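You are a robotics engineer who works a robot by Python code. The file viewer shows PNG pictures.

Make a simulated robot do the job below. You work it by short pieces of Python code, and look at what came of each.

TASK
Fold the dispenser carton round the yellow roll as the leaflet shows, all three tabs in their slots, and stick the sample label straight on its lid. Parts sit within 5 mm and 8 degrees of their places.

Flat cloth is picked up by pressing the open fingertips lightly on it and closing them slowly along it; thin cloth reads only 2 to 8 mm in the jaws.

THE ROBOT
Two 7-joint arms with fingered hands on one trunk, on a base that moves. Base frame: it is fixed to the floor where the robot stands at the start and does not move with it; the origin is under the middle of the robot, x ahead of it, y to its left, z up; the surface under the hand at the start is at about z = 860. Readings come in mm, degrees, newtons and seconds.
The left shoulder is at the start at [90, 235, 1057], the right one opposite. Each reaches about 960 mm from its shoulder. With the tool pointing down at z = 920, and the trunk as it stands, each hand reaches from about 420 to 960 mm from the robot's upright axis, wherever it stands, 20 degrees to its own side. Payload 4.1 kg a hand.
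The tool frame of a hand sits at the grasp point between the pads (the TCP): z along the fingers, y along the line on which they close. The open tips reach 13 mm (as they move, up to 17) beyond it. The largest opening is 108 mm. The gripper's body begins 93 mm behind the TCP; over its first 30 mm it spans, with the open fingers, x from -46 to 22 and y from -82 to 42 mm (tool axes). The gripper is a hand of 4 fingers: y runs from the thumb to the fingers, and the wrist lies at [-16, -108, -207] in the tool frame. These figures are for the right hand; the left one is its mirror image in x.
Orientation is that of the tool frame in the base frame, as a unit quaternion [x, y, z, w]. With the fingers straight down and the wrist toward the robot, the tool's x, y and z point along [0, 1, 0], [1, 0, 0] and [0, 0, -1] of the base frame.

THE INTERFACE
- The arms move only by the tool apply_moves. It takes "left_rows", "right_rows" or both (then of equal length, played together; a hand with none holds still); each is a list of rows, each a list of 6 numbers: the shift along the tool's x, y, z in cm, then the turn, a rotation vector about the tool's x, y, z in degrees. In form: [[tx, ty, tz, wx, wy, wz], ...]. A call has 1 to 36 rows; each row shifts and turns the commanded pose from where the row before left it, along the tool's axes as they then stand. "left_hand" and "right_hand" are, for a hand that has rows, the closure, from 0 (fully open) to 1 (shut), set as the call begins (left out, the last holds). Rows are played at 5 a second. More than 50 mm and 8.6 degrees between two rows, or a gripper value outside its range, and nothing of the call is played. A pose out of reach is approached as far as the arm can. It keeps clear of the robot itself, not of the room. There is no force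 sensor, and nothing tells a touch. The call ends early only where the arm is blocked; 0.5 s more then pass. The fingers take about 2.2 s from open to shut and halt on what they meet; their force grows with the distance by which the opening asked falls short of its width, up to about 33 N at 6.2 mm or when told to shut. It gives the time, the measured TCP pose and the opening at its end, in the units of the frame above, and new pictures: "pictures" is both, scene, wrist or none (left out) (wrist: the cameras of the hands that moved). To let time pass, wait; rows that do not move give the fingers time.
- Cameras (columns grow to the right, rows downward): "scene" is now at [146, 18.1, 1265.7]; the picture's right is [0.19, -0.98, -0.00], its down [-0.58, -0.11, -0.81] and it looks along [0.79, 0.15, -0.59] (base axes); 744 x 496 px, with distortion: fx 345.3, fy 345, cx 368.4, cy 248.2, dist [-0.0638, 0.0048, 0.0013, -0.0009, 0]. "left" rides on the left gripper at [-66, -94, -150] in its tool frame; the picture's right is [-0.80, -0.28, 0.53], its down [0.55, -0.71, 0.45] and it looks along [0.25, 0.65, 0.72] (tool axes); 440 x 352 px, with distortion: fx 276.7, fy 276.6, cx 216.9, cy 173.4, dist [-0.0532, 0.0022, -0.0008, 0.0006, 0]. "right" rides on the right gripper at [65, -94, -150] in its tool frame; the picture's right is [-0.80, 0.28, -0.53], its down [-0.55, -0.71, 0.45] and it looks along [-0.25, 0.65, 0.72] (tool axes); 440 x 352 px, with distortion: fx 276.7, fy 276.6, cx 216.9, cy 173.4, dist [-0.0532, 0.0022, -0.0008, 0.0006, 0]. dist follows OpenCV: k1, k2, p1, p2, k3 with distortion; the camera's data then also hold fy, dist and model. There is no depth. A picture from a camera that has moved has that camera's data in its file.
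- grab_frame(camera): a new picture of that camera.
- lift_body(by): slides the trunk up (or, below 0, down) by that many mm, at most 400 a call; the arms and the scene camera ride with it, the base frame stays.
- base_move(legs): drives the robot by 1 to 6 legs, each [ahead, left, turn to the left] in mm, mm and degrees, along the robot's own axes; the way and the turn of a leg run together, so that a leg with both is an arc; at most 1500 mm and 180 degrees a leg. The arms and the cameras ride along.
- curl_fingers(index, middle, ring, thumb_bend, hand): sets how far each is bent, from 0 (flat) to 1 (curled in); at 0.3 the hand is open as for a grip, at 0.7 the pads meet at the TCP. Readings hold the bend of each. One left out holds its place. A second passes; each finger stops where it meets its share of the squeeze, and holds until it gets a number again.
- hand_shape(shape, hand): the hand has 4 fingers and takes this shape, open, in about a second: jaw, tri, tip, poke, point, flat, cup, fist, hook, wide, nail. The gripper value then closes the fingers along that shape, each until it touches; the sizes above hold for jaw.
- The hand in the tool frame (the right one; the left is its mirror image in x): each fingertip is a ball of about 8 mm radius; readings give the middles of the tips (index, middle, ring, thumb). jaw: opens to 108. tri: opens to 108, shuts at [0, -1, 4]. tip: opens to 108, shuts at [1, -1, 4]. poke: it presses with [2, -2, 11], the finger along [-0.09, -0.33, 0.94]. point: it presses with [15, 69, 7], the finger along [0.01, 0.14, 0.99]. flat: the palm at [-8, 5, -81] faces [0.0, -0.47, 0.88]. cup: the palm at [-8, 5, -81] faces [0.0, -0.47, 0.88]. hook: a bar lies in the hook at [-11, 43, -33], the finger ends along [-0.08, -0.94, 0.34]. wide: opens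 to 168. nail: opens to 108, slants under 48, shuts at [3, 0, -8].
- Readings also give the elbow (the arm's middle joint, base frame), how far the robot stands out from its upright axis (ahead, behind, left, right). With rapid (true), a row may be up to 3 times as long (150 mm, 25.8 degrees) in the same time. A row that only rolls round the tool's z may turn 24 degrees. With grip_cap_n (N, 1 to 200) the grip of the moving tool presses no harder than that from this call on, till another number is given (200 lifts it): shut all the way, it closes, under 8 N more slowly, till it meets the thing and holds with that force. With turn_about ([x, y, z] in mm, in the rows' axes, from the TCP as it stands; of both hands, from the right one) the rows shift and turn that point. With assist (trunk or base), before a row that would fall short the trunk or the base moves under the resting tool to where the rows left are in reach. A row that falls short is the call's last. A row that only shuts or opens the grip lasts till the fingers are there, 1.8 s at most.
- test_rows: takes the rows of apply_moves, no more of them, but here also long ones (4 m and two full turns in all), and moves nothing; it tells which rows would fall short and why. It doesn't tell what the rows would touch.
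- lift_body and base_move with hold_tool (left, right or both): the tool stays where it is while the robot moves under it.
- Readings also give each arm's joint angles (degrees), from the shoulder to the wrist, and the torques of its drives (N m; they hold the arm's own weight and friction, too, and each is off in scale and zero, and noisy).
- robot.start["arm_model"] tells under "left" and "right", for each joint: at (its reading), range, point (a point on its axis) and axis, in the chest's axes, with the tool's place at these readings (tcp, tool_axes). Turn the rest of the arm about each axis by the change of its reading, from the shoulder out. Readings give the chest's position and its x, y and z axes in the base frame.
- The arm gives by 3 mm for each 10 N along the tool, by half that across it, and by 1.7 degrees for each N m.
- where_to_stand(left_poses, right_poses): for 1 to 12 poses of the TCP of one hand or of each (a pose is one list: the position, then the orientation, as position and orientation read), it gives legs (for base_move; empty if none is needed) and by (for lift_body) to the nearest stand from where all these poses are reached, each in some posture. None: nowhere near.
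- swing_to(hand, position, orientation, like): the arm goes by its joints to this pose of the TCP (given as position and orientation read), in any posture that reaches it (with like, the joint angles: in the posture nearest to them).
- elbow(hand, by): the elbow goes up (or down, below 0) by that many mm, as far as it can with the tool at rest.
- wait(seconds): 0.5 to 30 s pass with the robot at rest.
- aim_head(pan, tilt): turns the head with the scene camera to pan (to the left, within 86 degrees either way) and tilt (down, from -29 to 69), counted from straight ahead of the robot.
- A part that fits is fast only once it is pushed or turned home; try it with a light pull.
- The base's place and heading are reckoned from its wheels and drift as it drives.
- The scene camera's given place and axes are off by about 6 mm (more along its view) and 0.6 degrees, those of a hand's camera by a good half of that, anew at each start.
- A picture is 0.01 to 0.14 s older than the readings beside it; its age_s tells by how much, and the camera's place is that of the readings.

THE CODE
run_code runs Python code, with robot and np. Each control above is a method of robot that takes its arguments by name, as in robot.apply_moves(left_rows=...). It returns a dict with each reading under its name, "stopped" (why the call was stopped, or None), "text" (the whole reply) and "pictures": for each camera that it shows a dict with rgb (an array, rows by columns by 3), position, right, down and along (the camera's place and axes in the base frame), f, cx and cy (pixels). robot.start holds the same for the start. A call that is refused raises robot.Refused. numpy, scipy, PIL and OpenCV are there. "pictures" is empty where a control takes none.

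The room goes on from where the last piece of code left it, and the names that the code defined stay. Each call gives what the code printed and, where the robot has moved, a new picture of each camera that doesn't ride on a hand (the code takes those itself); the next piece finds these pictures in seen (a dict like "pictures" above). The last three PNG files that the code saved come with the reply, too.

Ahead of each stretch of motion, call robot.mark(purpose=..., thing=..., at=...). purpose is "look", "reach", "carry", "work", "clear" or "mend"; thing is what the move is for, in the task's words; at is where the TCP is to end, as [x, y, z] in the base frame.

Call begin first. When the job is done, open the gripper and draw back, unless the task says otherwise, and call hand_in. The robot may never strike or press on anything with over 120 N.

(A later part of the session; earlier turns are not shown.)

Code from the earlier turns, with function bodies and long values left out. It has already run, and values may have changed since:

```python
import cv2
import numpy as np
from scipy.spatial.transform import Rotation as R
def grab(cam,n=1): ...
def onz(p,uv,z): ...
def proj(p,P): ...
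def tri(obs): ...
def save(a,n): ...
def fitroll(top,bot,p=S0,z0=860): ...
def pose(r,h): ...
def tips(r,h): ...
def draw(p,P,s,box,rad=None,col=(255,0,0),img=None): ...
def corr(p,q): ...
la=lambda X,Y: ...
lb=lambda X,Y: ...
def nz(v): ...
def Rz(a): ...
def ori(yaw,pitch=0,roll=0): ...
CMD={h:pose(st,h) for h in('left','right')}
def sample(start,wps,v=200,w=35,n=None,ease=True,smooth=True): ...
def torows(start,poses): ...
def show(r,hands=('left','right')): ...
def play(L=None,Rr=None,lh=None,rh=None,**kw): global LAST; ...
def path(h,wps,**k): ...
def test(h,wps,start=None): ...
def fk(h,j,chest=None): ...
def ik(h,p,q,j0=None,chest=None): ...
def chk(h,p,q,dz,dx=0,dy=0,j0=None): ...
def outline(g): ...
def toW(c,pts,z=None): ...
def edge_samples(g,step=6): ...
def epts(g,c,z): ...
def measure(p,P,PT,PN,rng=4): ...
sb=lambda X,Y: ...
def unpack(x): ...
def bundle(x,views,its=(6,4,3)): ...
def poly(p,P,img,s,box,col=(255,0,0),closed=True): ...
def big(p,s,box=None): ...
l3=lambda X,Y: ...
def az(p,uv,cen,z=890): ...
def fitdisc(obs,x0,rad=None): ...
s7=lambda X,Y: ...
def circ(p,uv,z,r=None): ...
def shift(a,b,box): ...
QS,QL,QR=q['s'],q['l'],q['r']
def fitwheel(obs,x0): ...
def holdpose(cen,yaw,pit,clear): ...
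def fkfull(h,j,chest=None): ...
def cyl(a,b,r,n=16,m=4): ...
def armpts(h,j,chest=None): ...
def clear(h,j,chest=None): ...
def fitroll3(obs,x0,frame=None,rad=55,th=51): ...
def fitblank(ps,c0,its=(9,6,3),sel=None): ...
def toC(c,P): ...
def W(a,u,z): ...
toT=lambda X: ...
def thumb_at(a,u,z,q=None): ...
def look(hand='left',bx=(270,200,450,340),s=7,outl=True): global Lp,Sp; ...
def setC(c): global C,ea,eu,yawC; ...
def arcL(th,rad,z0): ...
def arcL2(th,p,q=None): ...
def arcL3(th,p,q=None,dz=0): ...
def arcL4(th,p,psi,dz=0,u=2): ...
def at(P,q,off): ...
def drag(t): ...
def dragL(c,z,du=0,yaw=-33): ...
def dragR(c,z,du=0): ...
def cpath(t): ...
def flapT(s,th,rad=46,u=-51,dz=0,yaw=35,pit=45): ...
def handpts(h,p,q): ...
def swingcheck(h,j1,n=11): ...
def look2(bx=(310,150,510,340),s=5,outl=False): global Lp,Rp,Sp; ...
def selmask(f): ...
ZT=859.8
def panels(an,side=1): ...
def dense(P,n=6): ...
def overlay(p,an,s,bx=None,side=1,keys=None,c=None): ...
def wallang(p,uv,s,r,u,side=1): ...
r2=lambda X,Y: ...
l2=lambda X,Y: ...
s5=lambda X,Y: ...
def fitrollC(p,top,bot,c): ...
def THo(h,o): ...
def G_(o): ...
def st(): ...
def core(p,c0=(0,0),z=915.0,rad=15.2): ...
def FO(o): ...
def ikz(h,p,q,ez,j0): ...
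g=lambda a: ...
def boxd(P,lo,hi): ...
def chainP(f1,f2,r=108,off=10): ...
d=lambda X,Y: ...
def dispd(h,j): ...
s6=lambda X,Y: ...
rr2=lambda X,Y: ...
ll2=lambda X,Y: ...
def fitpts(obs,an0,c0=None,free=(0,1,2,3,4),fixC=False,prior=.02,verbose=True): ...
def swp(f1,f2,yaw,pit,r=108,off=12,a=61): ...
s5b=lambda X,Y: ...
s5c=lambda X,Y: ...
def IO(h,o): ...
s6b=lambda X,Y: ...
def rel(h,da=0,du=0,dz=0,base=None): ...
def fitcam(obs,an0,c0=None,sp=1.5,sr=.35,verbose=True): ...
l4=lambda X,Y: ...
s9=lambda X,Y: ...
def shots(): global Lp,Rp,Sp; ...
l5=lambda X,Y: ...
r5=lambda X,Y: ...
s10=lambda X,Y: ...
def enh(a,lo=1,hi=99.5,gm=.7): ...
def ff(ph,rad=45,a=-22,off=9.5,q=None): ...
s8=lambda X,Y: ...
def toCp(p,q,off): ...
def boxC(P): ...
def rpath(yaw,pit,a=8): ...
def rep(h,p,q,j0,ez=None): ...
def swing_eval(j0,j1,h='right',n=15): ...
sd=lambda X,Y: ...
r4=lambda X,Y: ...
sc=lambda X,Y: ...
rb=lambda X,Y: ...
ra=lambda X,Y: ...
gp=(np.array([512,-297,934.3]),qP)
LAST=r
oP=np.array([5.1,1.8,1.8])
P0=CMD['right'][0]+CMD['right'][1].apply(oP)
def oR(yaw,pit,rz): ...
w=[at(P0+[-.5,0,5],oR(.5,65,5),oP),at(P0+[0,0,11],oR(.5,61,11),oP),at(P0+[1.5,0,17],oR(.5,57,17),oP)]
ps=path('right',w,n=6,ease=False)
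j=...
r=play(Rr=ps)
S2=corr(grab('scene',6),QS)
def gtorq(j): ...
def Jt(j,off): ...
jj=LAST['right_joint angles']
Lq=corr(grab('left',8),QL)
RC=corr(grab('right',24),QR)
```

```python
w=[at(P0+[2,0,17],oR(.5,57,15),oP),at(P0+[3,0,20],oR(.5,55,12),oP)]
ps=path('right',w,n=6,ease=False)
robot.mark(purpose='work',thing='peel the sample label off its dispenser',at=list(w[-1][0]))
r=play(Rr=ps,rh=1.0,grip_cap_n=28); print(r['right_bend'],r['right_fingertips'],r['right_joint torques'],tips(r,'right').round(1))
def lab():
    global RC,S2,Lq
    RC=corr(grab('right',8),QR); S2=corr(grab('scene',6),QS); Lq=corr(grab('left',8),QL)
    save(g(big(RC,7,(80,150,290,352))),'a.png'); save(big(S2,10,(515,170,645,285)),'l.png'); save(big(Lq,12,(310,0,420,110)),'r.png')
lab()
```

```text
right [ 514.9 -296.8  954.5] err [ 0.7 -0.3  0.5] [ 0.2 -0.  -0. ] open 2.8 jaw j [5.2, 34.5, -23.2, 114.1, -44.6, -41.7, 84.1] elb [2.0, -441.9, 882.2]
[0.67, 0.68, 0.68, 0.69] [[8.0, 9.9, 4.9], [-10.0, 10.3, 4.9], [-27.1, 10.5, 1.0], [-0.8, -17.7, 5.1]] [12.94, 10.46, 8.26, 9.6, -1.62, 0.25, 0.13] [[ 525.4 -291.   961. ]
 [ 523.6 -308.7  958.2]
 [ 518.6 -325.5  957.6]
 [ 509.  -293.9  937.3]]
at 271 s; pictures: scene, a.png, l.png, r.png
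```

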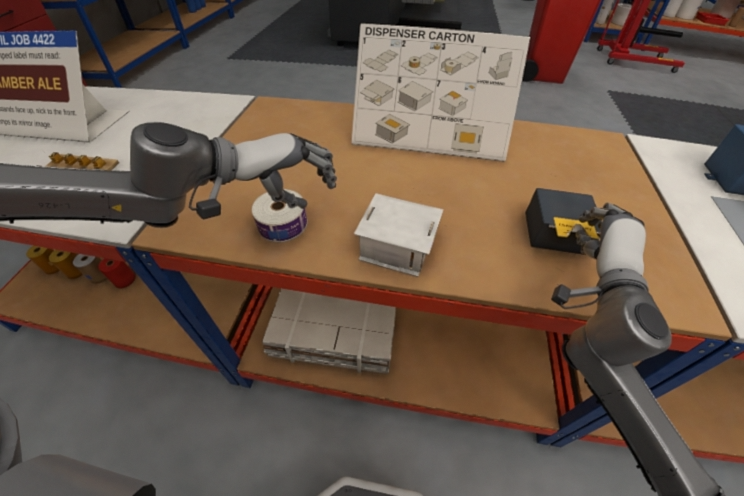

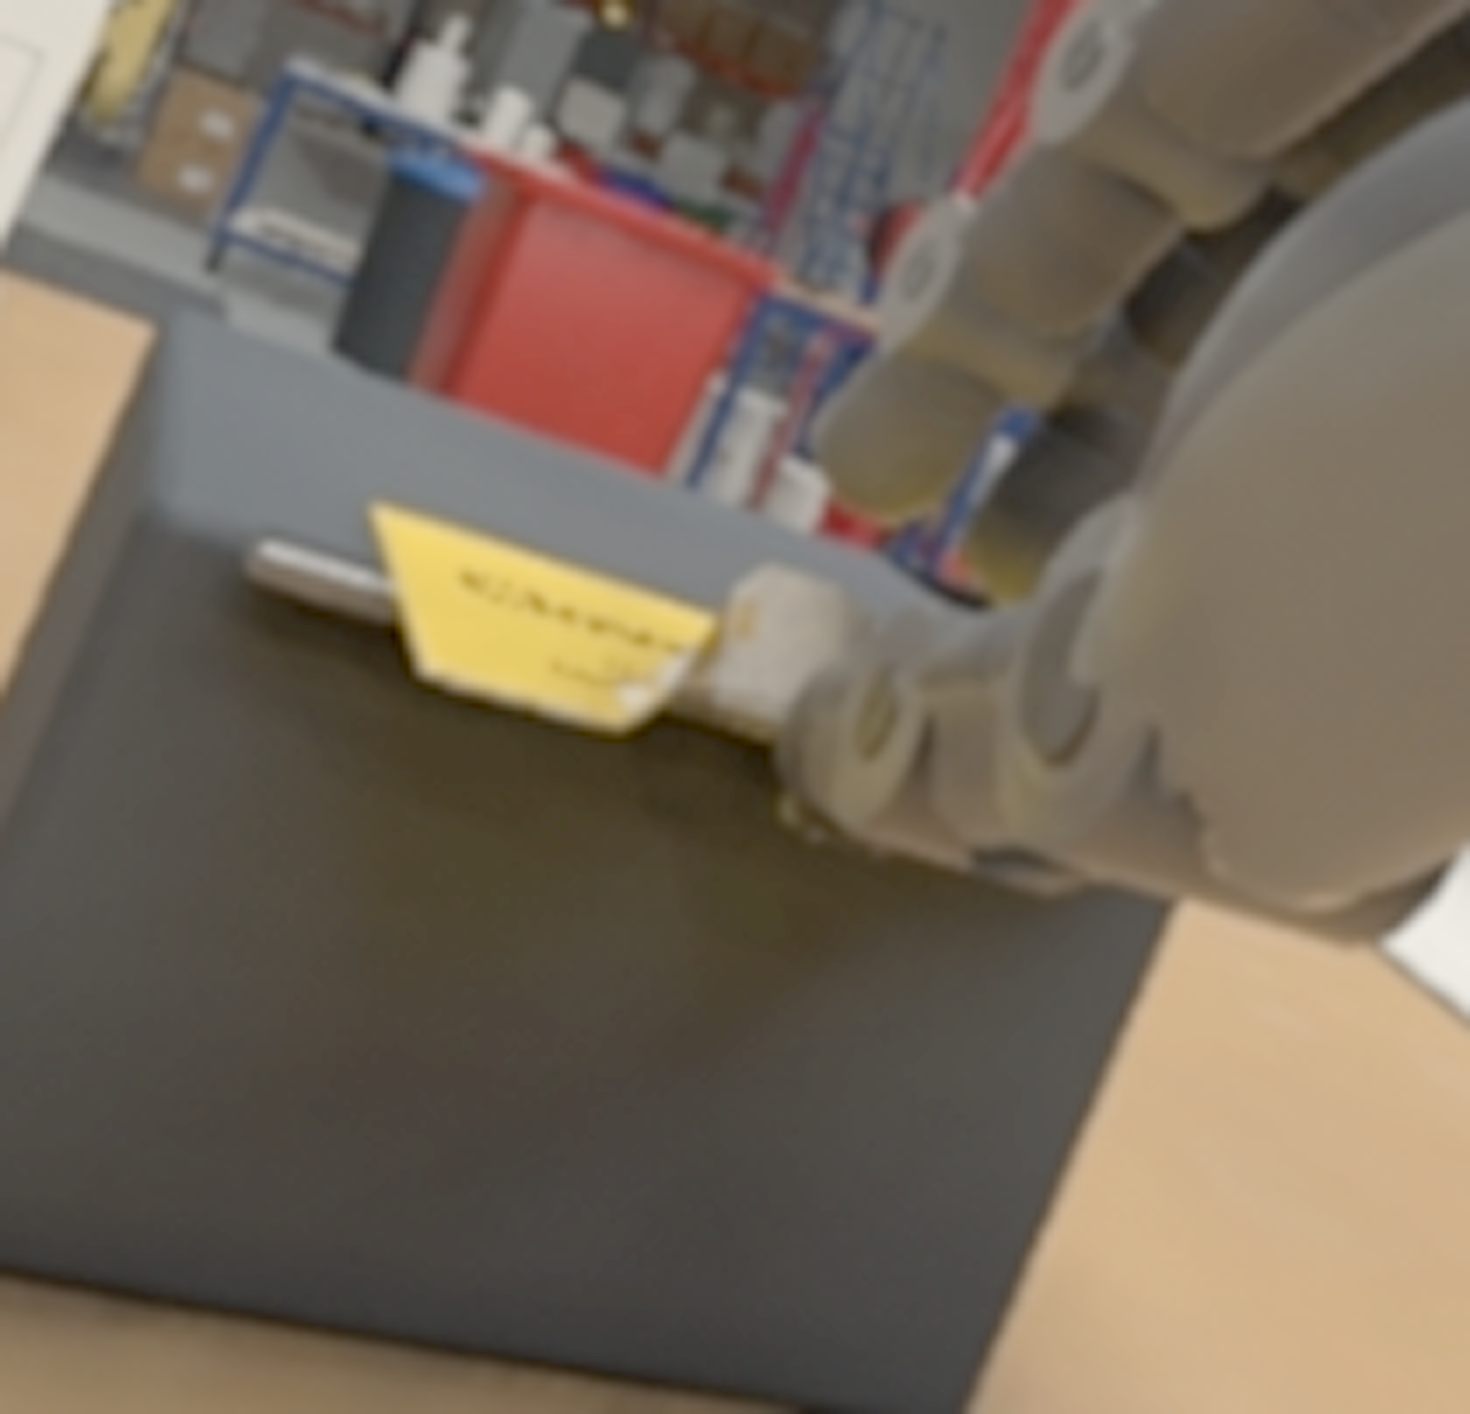

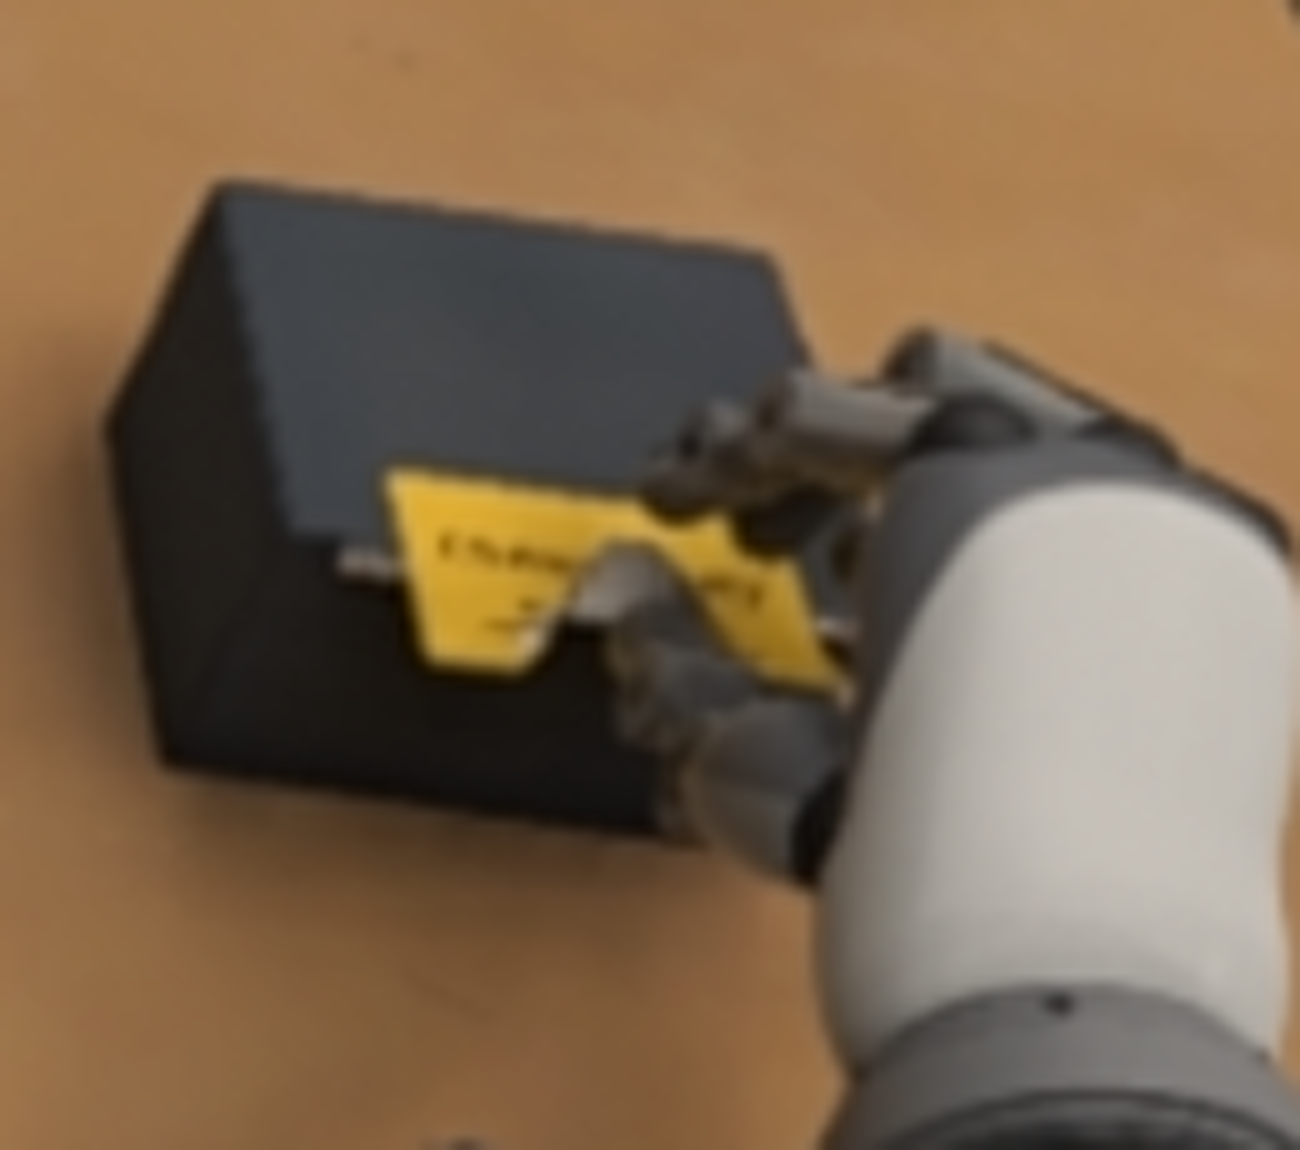

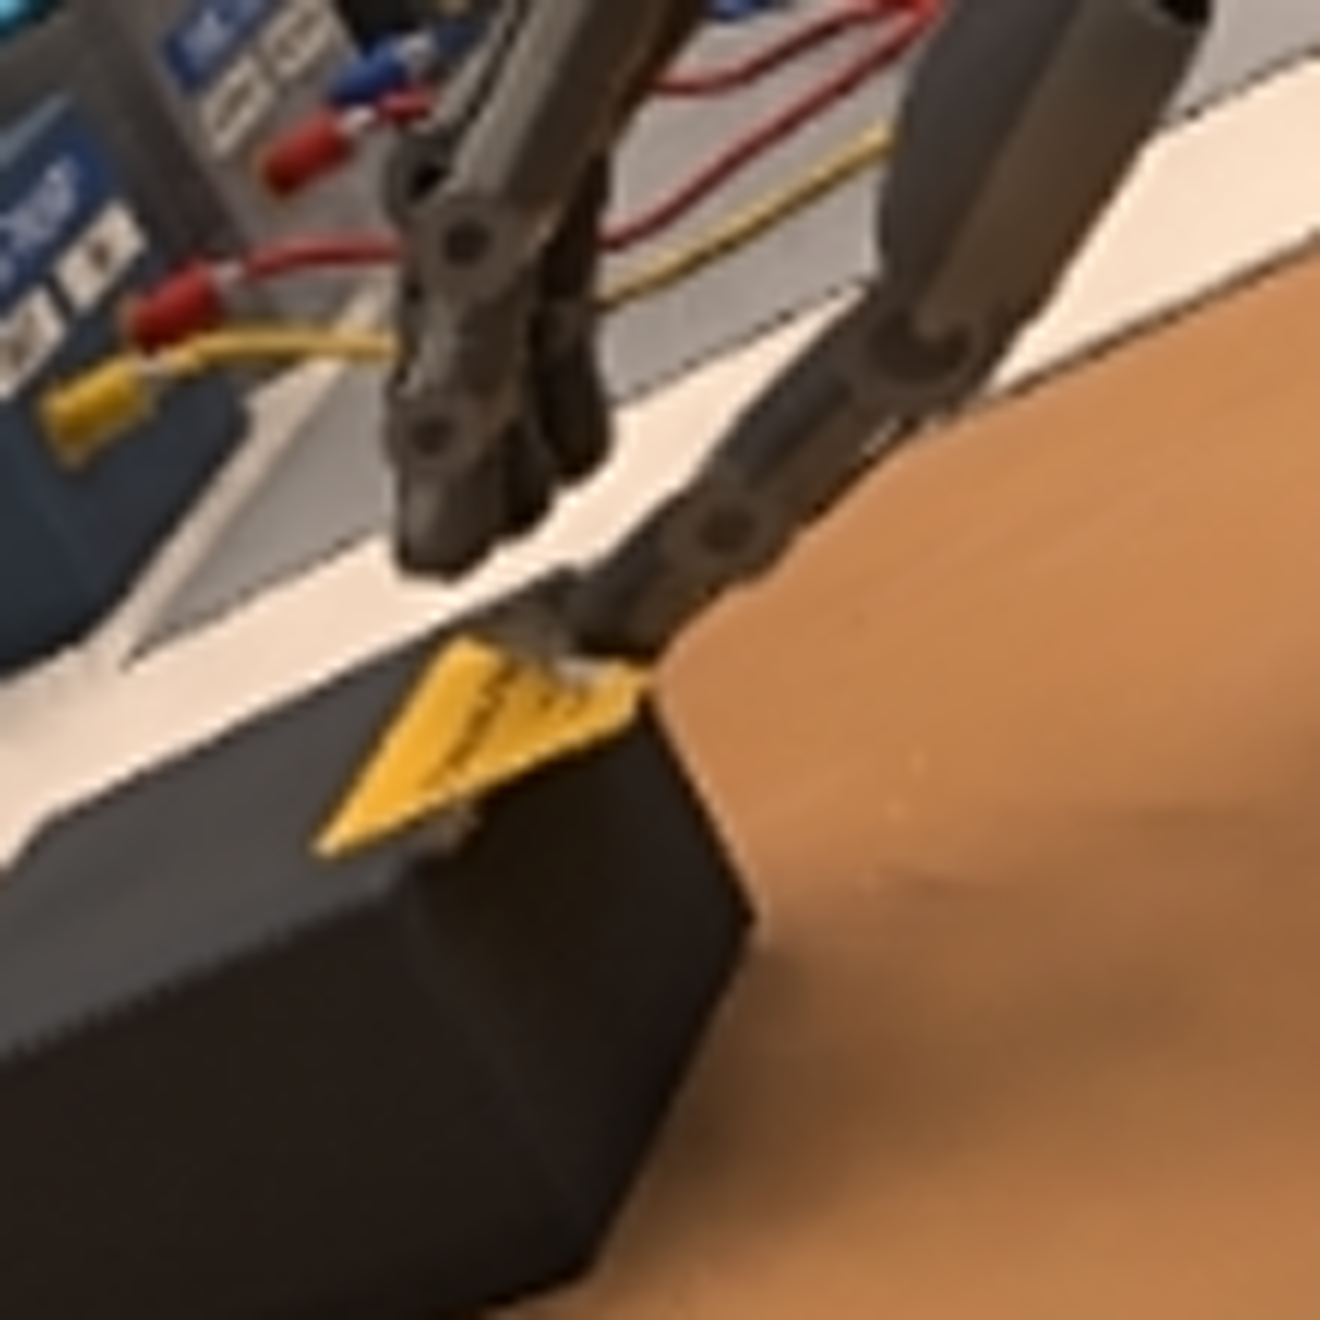

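```python
r7=lambda X,Y:np.array([80+X/7-.5,150+Y/7-.5]); sd2=lambda X,Y:np.array([515+X/10-.5,170+Y/10-.5])
for n,a,b in[('peak',(780,565),(625,541)),('foot L',(625,735),(527,668)),('corner FL',(420,678),(430,664)),('far L',(372,503),(385,470))]:
    print(n,tri([(RC,r7(*a)),(S2,sd2(*b))]))
RC=corr(grab('right',30),QR); save(g(big(RC,16,(150,215,225,280))),'a.png')
S2=corr(grab('scene',30),QS); save(big(S2,20,(548,205,605,250)),'l.png')
```

```text
peak (array([ 525.37047667, -285.13731963,  948.23114391]), [np.float64(1.1), np.float64(1.1)])
foot L (array([ 500.57987744, -268.16565373,  935.54983558]), [np.float64(0.5), np.float64(0.5)])
corner FL (array([ 497.67755764, -250.01718076,  935.85787683]), [np.float64(0.1), np.float64(0.1)])
far L (array([ 550.70747498, -250.6105974 ,  935.84438625]), [np.float64(0.2), np.float64(0.2)])
at 271 s; pictures: a.png, l.png
```

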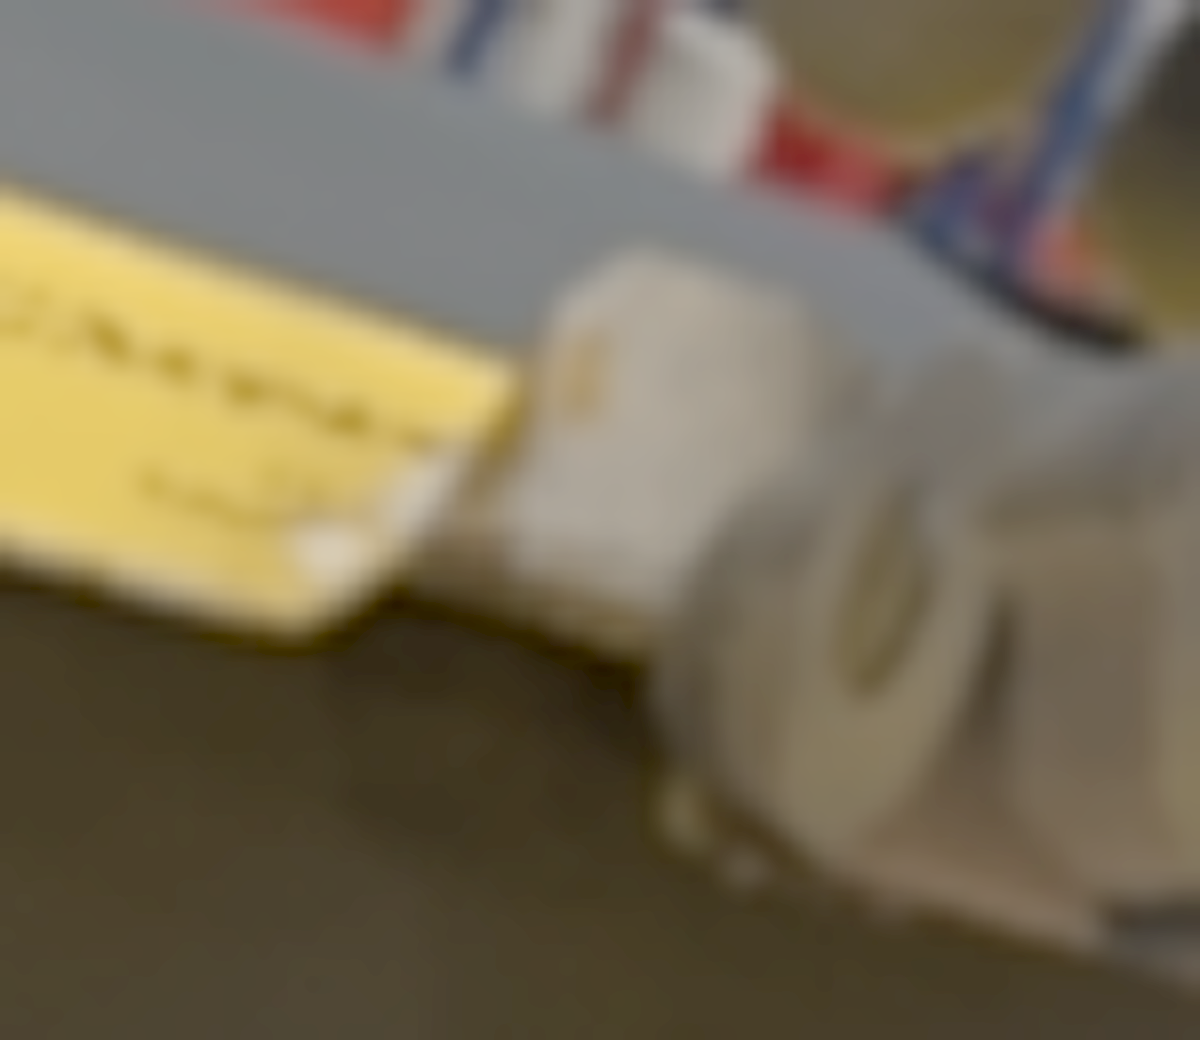

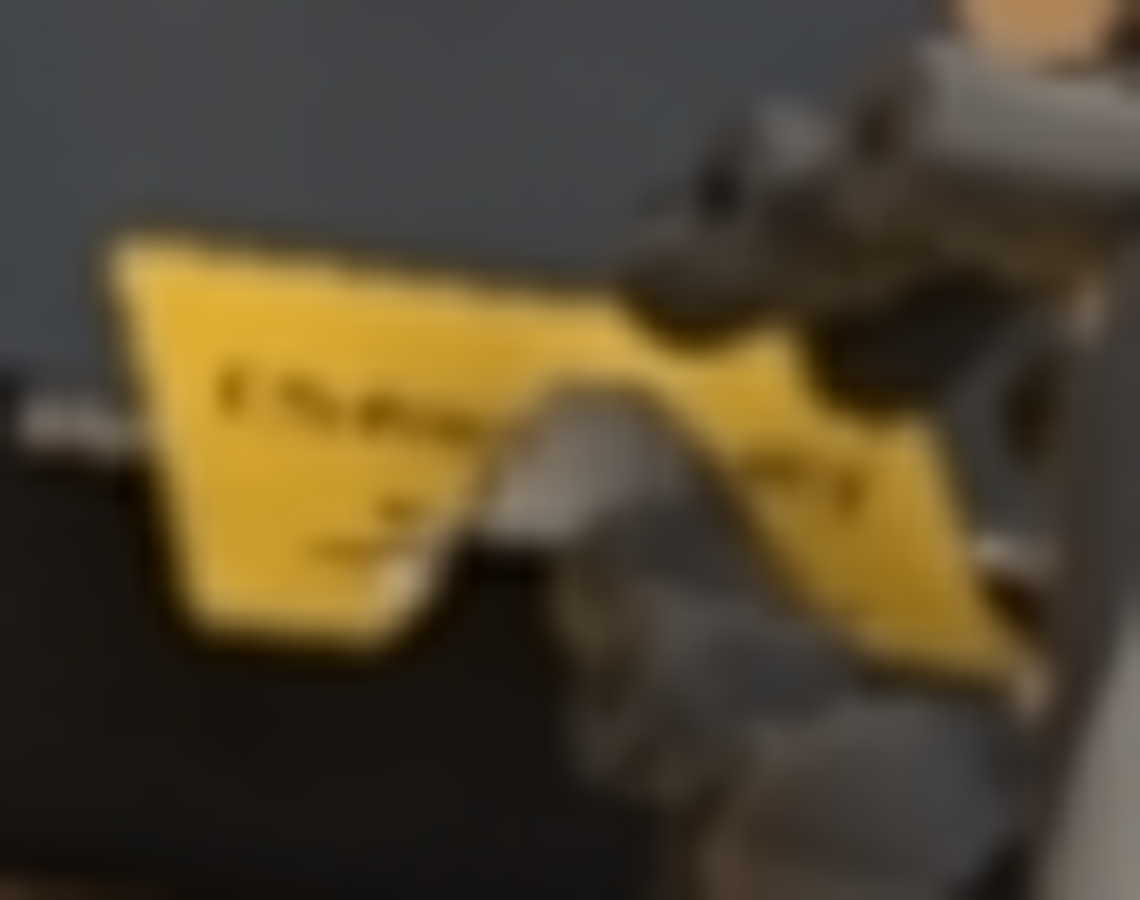

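```python
qP=ori(0.5,70)
pre=(np.array([484,-291.5,933.]),qP)
ps=path('right',[(CMD['right'][0]+[-8,0,-5],oR(.5,58,9)),pre],v=50,w=25)
robot.mark(purpose='mend',thing='sample label: grip anew',at=list(pre[0]))
r=play(Rr=ps,rh=0.72); print(r['right_joint torques'],r['right_fingertips'],clear('right',np.array(r['right_joint angles'])))
lab()
```

```text
right [ 485.4 -293.4  934.3] err [ 1.4 -1.9  1.3] [ 0.1 -0.3 -0. ] open 32.0 jaw j [-3.4, 31.2, -12.1, 104.1, -104.2, -21.5, 131.0] elb [-57.5, -433.7, 869.9]
[8.79, 10.76, 5.16, 8.04, 0.41, -0.71, -0.07] [[7.9, 23.8, 3.8], [-10.0, 22.9, 3.3], [-28.4, 22.4, -0.6], [-2.0, -25.3, 2.9]] {'fore': (100, 610), 'j6': (61, 550), 'j7': (37, 536), 'elb': (368, 790), 'cam': (53, 486)}
at 273 s; pictures: scene, a.png, l.png, r.png
```

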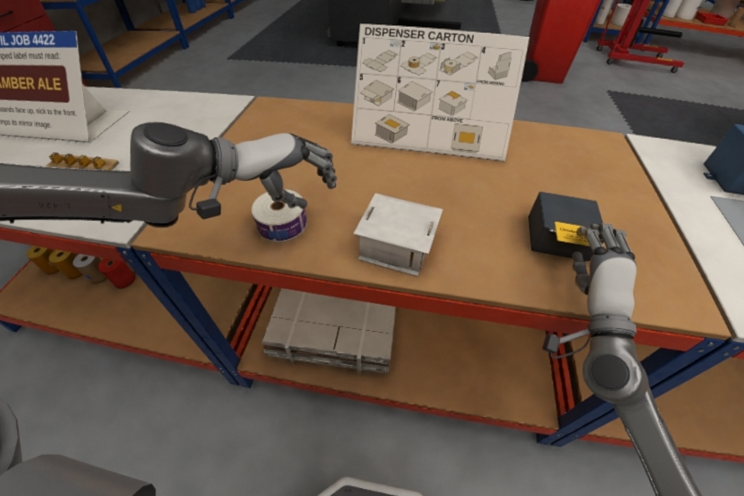

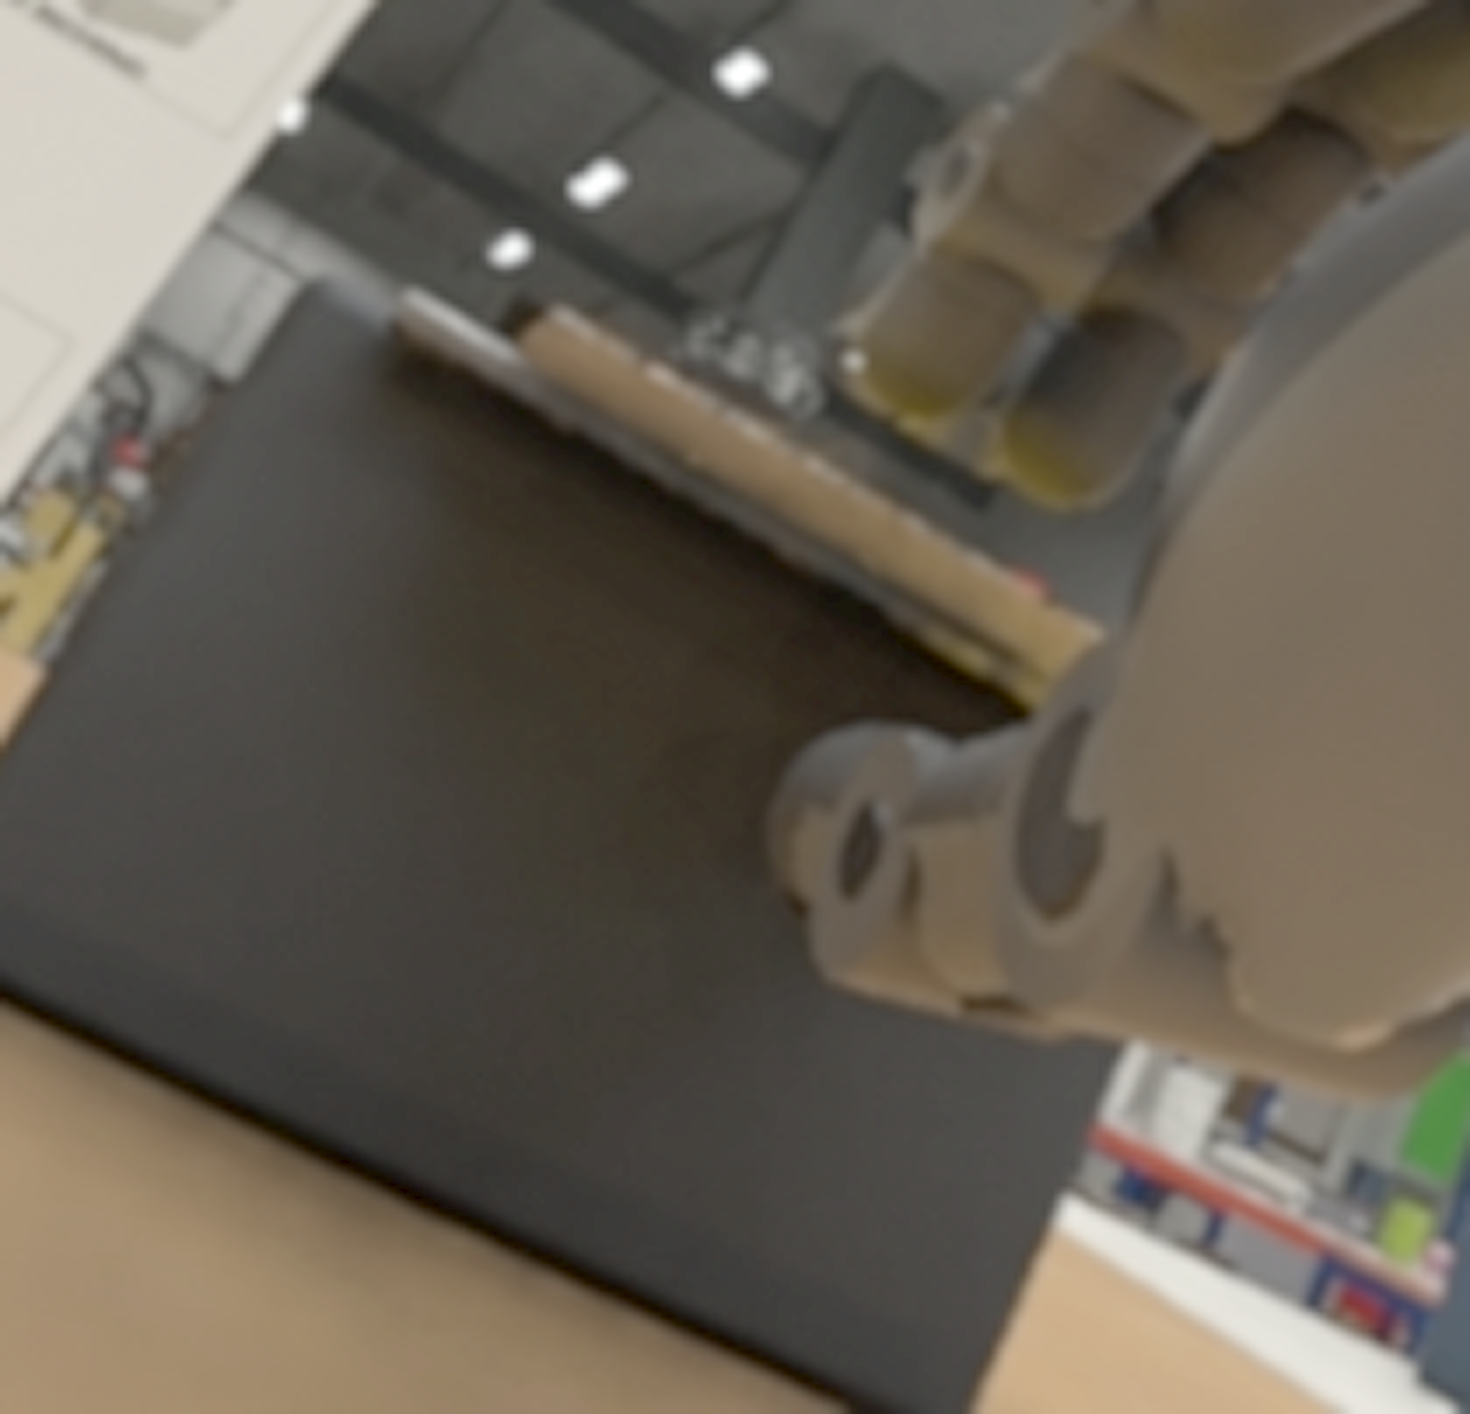

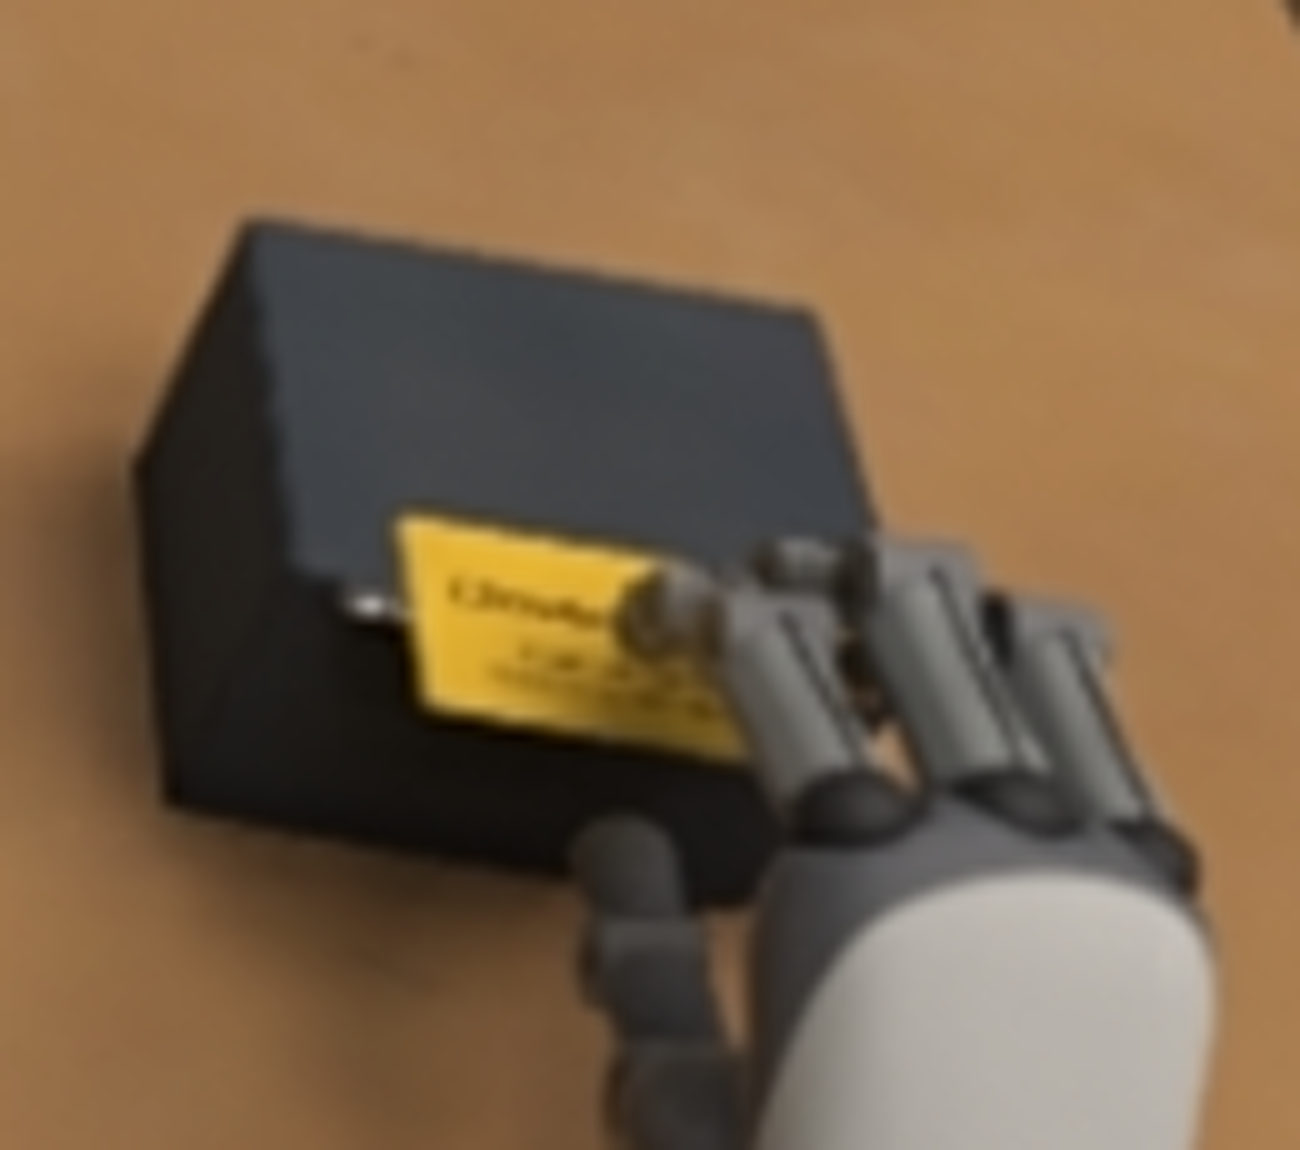

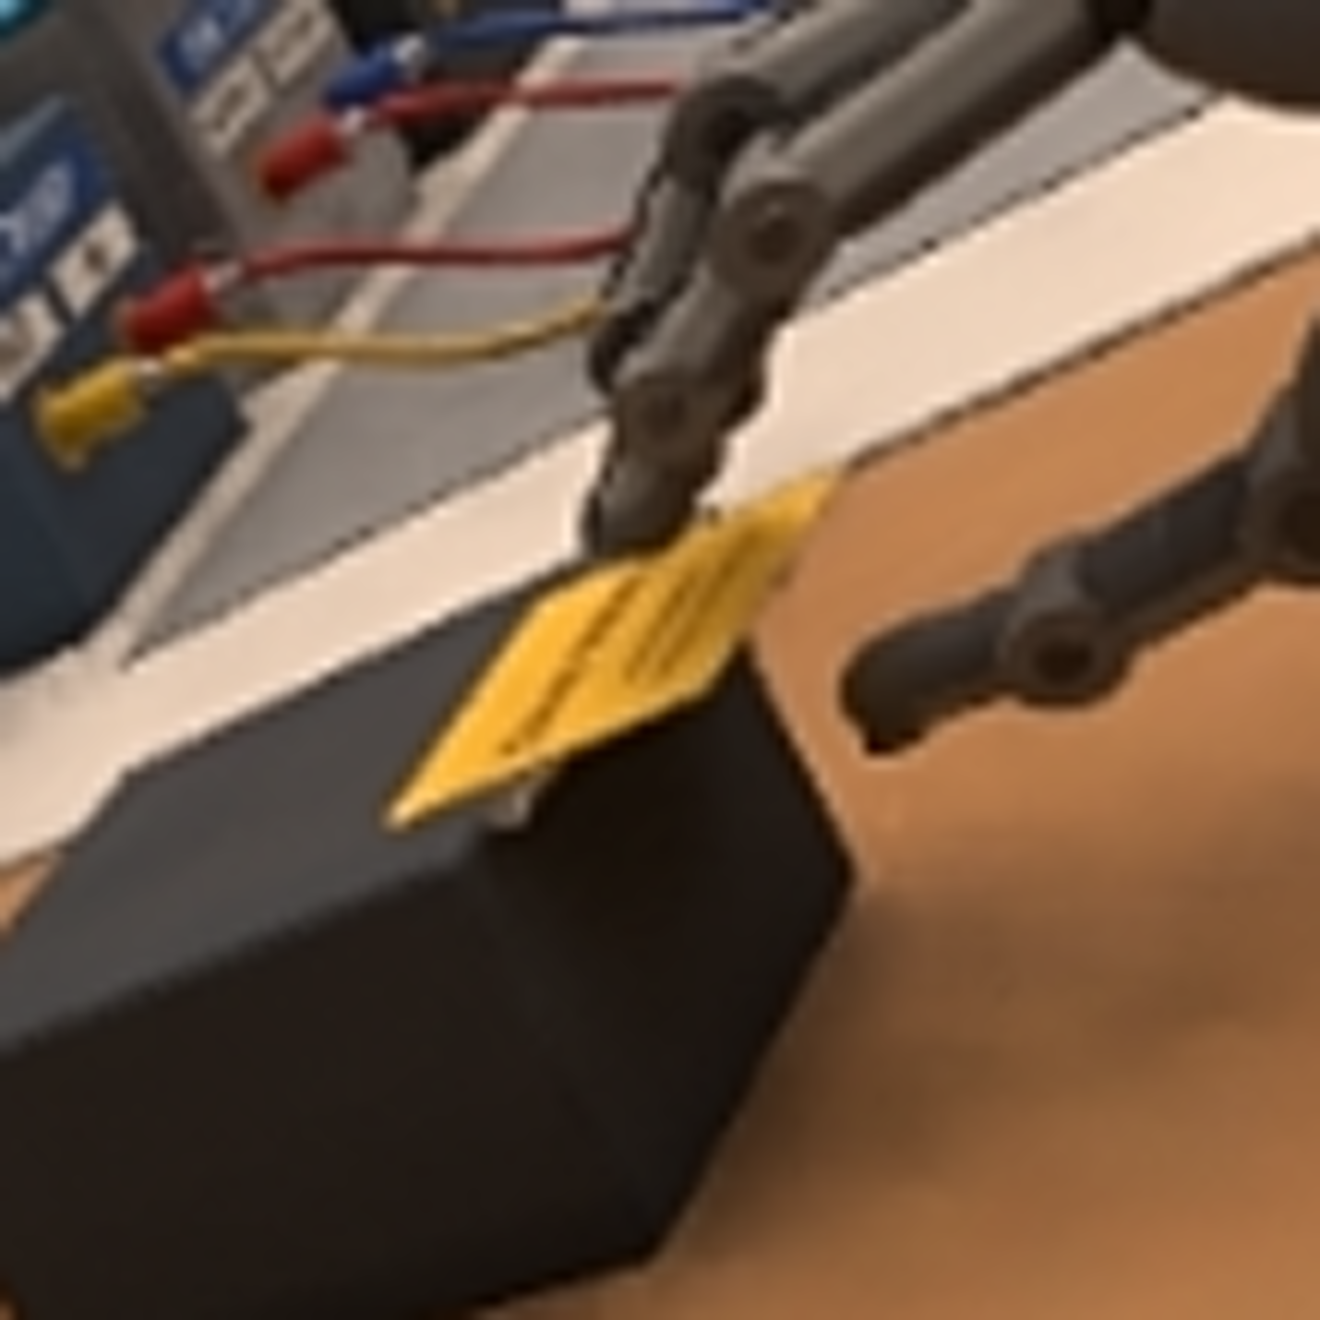

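```python
l12=lambda X,Y:np.array([310+X/12-.5,Y/12-.5])
print('FL',tri([(RC,r7(552,310)),(S2,sd2(425,712))]),tri([(Lq,l12(705,690)),(S2,sd2(425,712))]),tri([(RC,r7(552,310)),(Lq,l12(705,690))]))
print('FR',tri([(RC,r7(1103,632)),(Lq,l12(838,472))]))
print('farL',tri([(Lq,l12(388,826)),(S2,sd2(397,517))]))
print('bar',tri([(RC,r7(402,295)),(S2,sd2(352,602))]),tri([(RC,r7(397,315)),(Lq,l12(515,815))]))
print('bot',onz(S2,np.array([sd2(165,800),sd2(727,912)]),ZT).round(1))
def balls(p,im,s,bx,h='right'):
    im=im.copy()
    for t in tips(LAST,h):
        uv=proj(p,t)[0]; d=(t-np.array(p['position']))@np.array(p['along']); c=((uv+.5-bx[:2])*s).astype(int)
        cv2.circle(im,tuple(int(x) for x in c),int(8*p['f']/d*s),(255,0,0),1)
    return im
bx=np.array((310,0,420,110)); save(balls(Lq,big(Lq,12,tuple(bx)),12,bx),'r.png')
bx=np.array((120,170,260,300)); save(balls(RC,g(big(RC,10,tuple(bx))),10,bx),'a.png')
bx=np.array((540,200,640,280)); save(balls(S2,big(S2,12,tuple(bx)),12,bx),'l.png')
```

```text
FL (array([ 484.48357269, -247.95989527,  935.49385647]), [np.float64(0.1), np.float64(0.1)]) (array([ 484.93815926, -247.69020302,  937.1705262 ]), [np.float64(1.5), np.float64(1.5)]) (array([ 486.71857789, -248.52496311,  936.90607085]), [np.float64(1.0), np.float64(1.0)])
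FR (array([ 479.66342184, -307.49037765,  938.63656318]), [np.float64(3.1), np.float64(3.1)])
farL (array([ 535.26406979, -250.45039908,  937.77218409]), [np.float64(0.5), np.float64(0.5)])
bar (array([ 511.55665019, -238.33718662,  935.01880988]), [np.float64(0.7), np.float64(0.7)]) (array([ 513.66146242, -238.8529741 ,  934.24906578]), [np.float64(1.2), np.float64(1.2)])
bot [[ 525.8 -231.9  859.8]
 [ 516.8 -345.6  859.8]]
at 273 s; pictures: r.png, a.png, l.png
```

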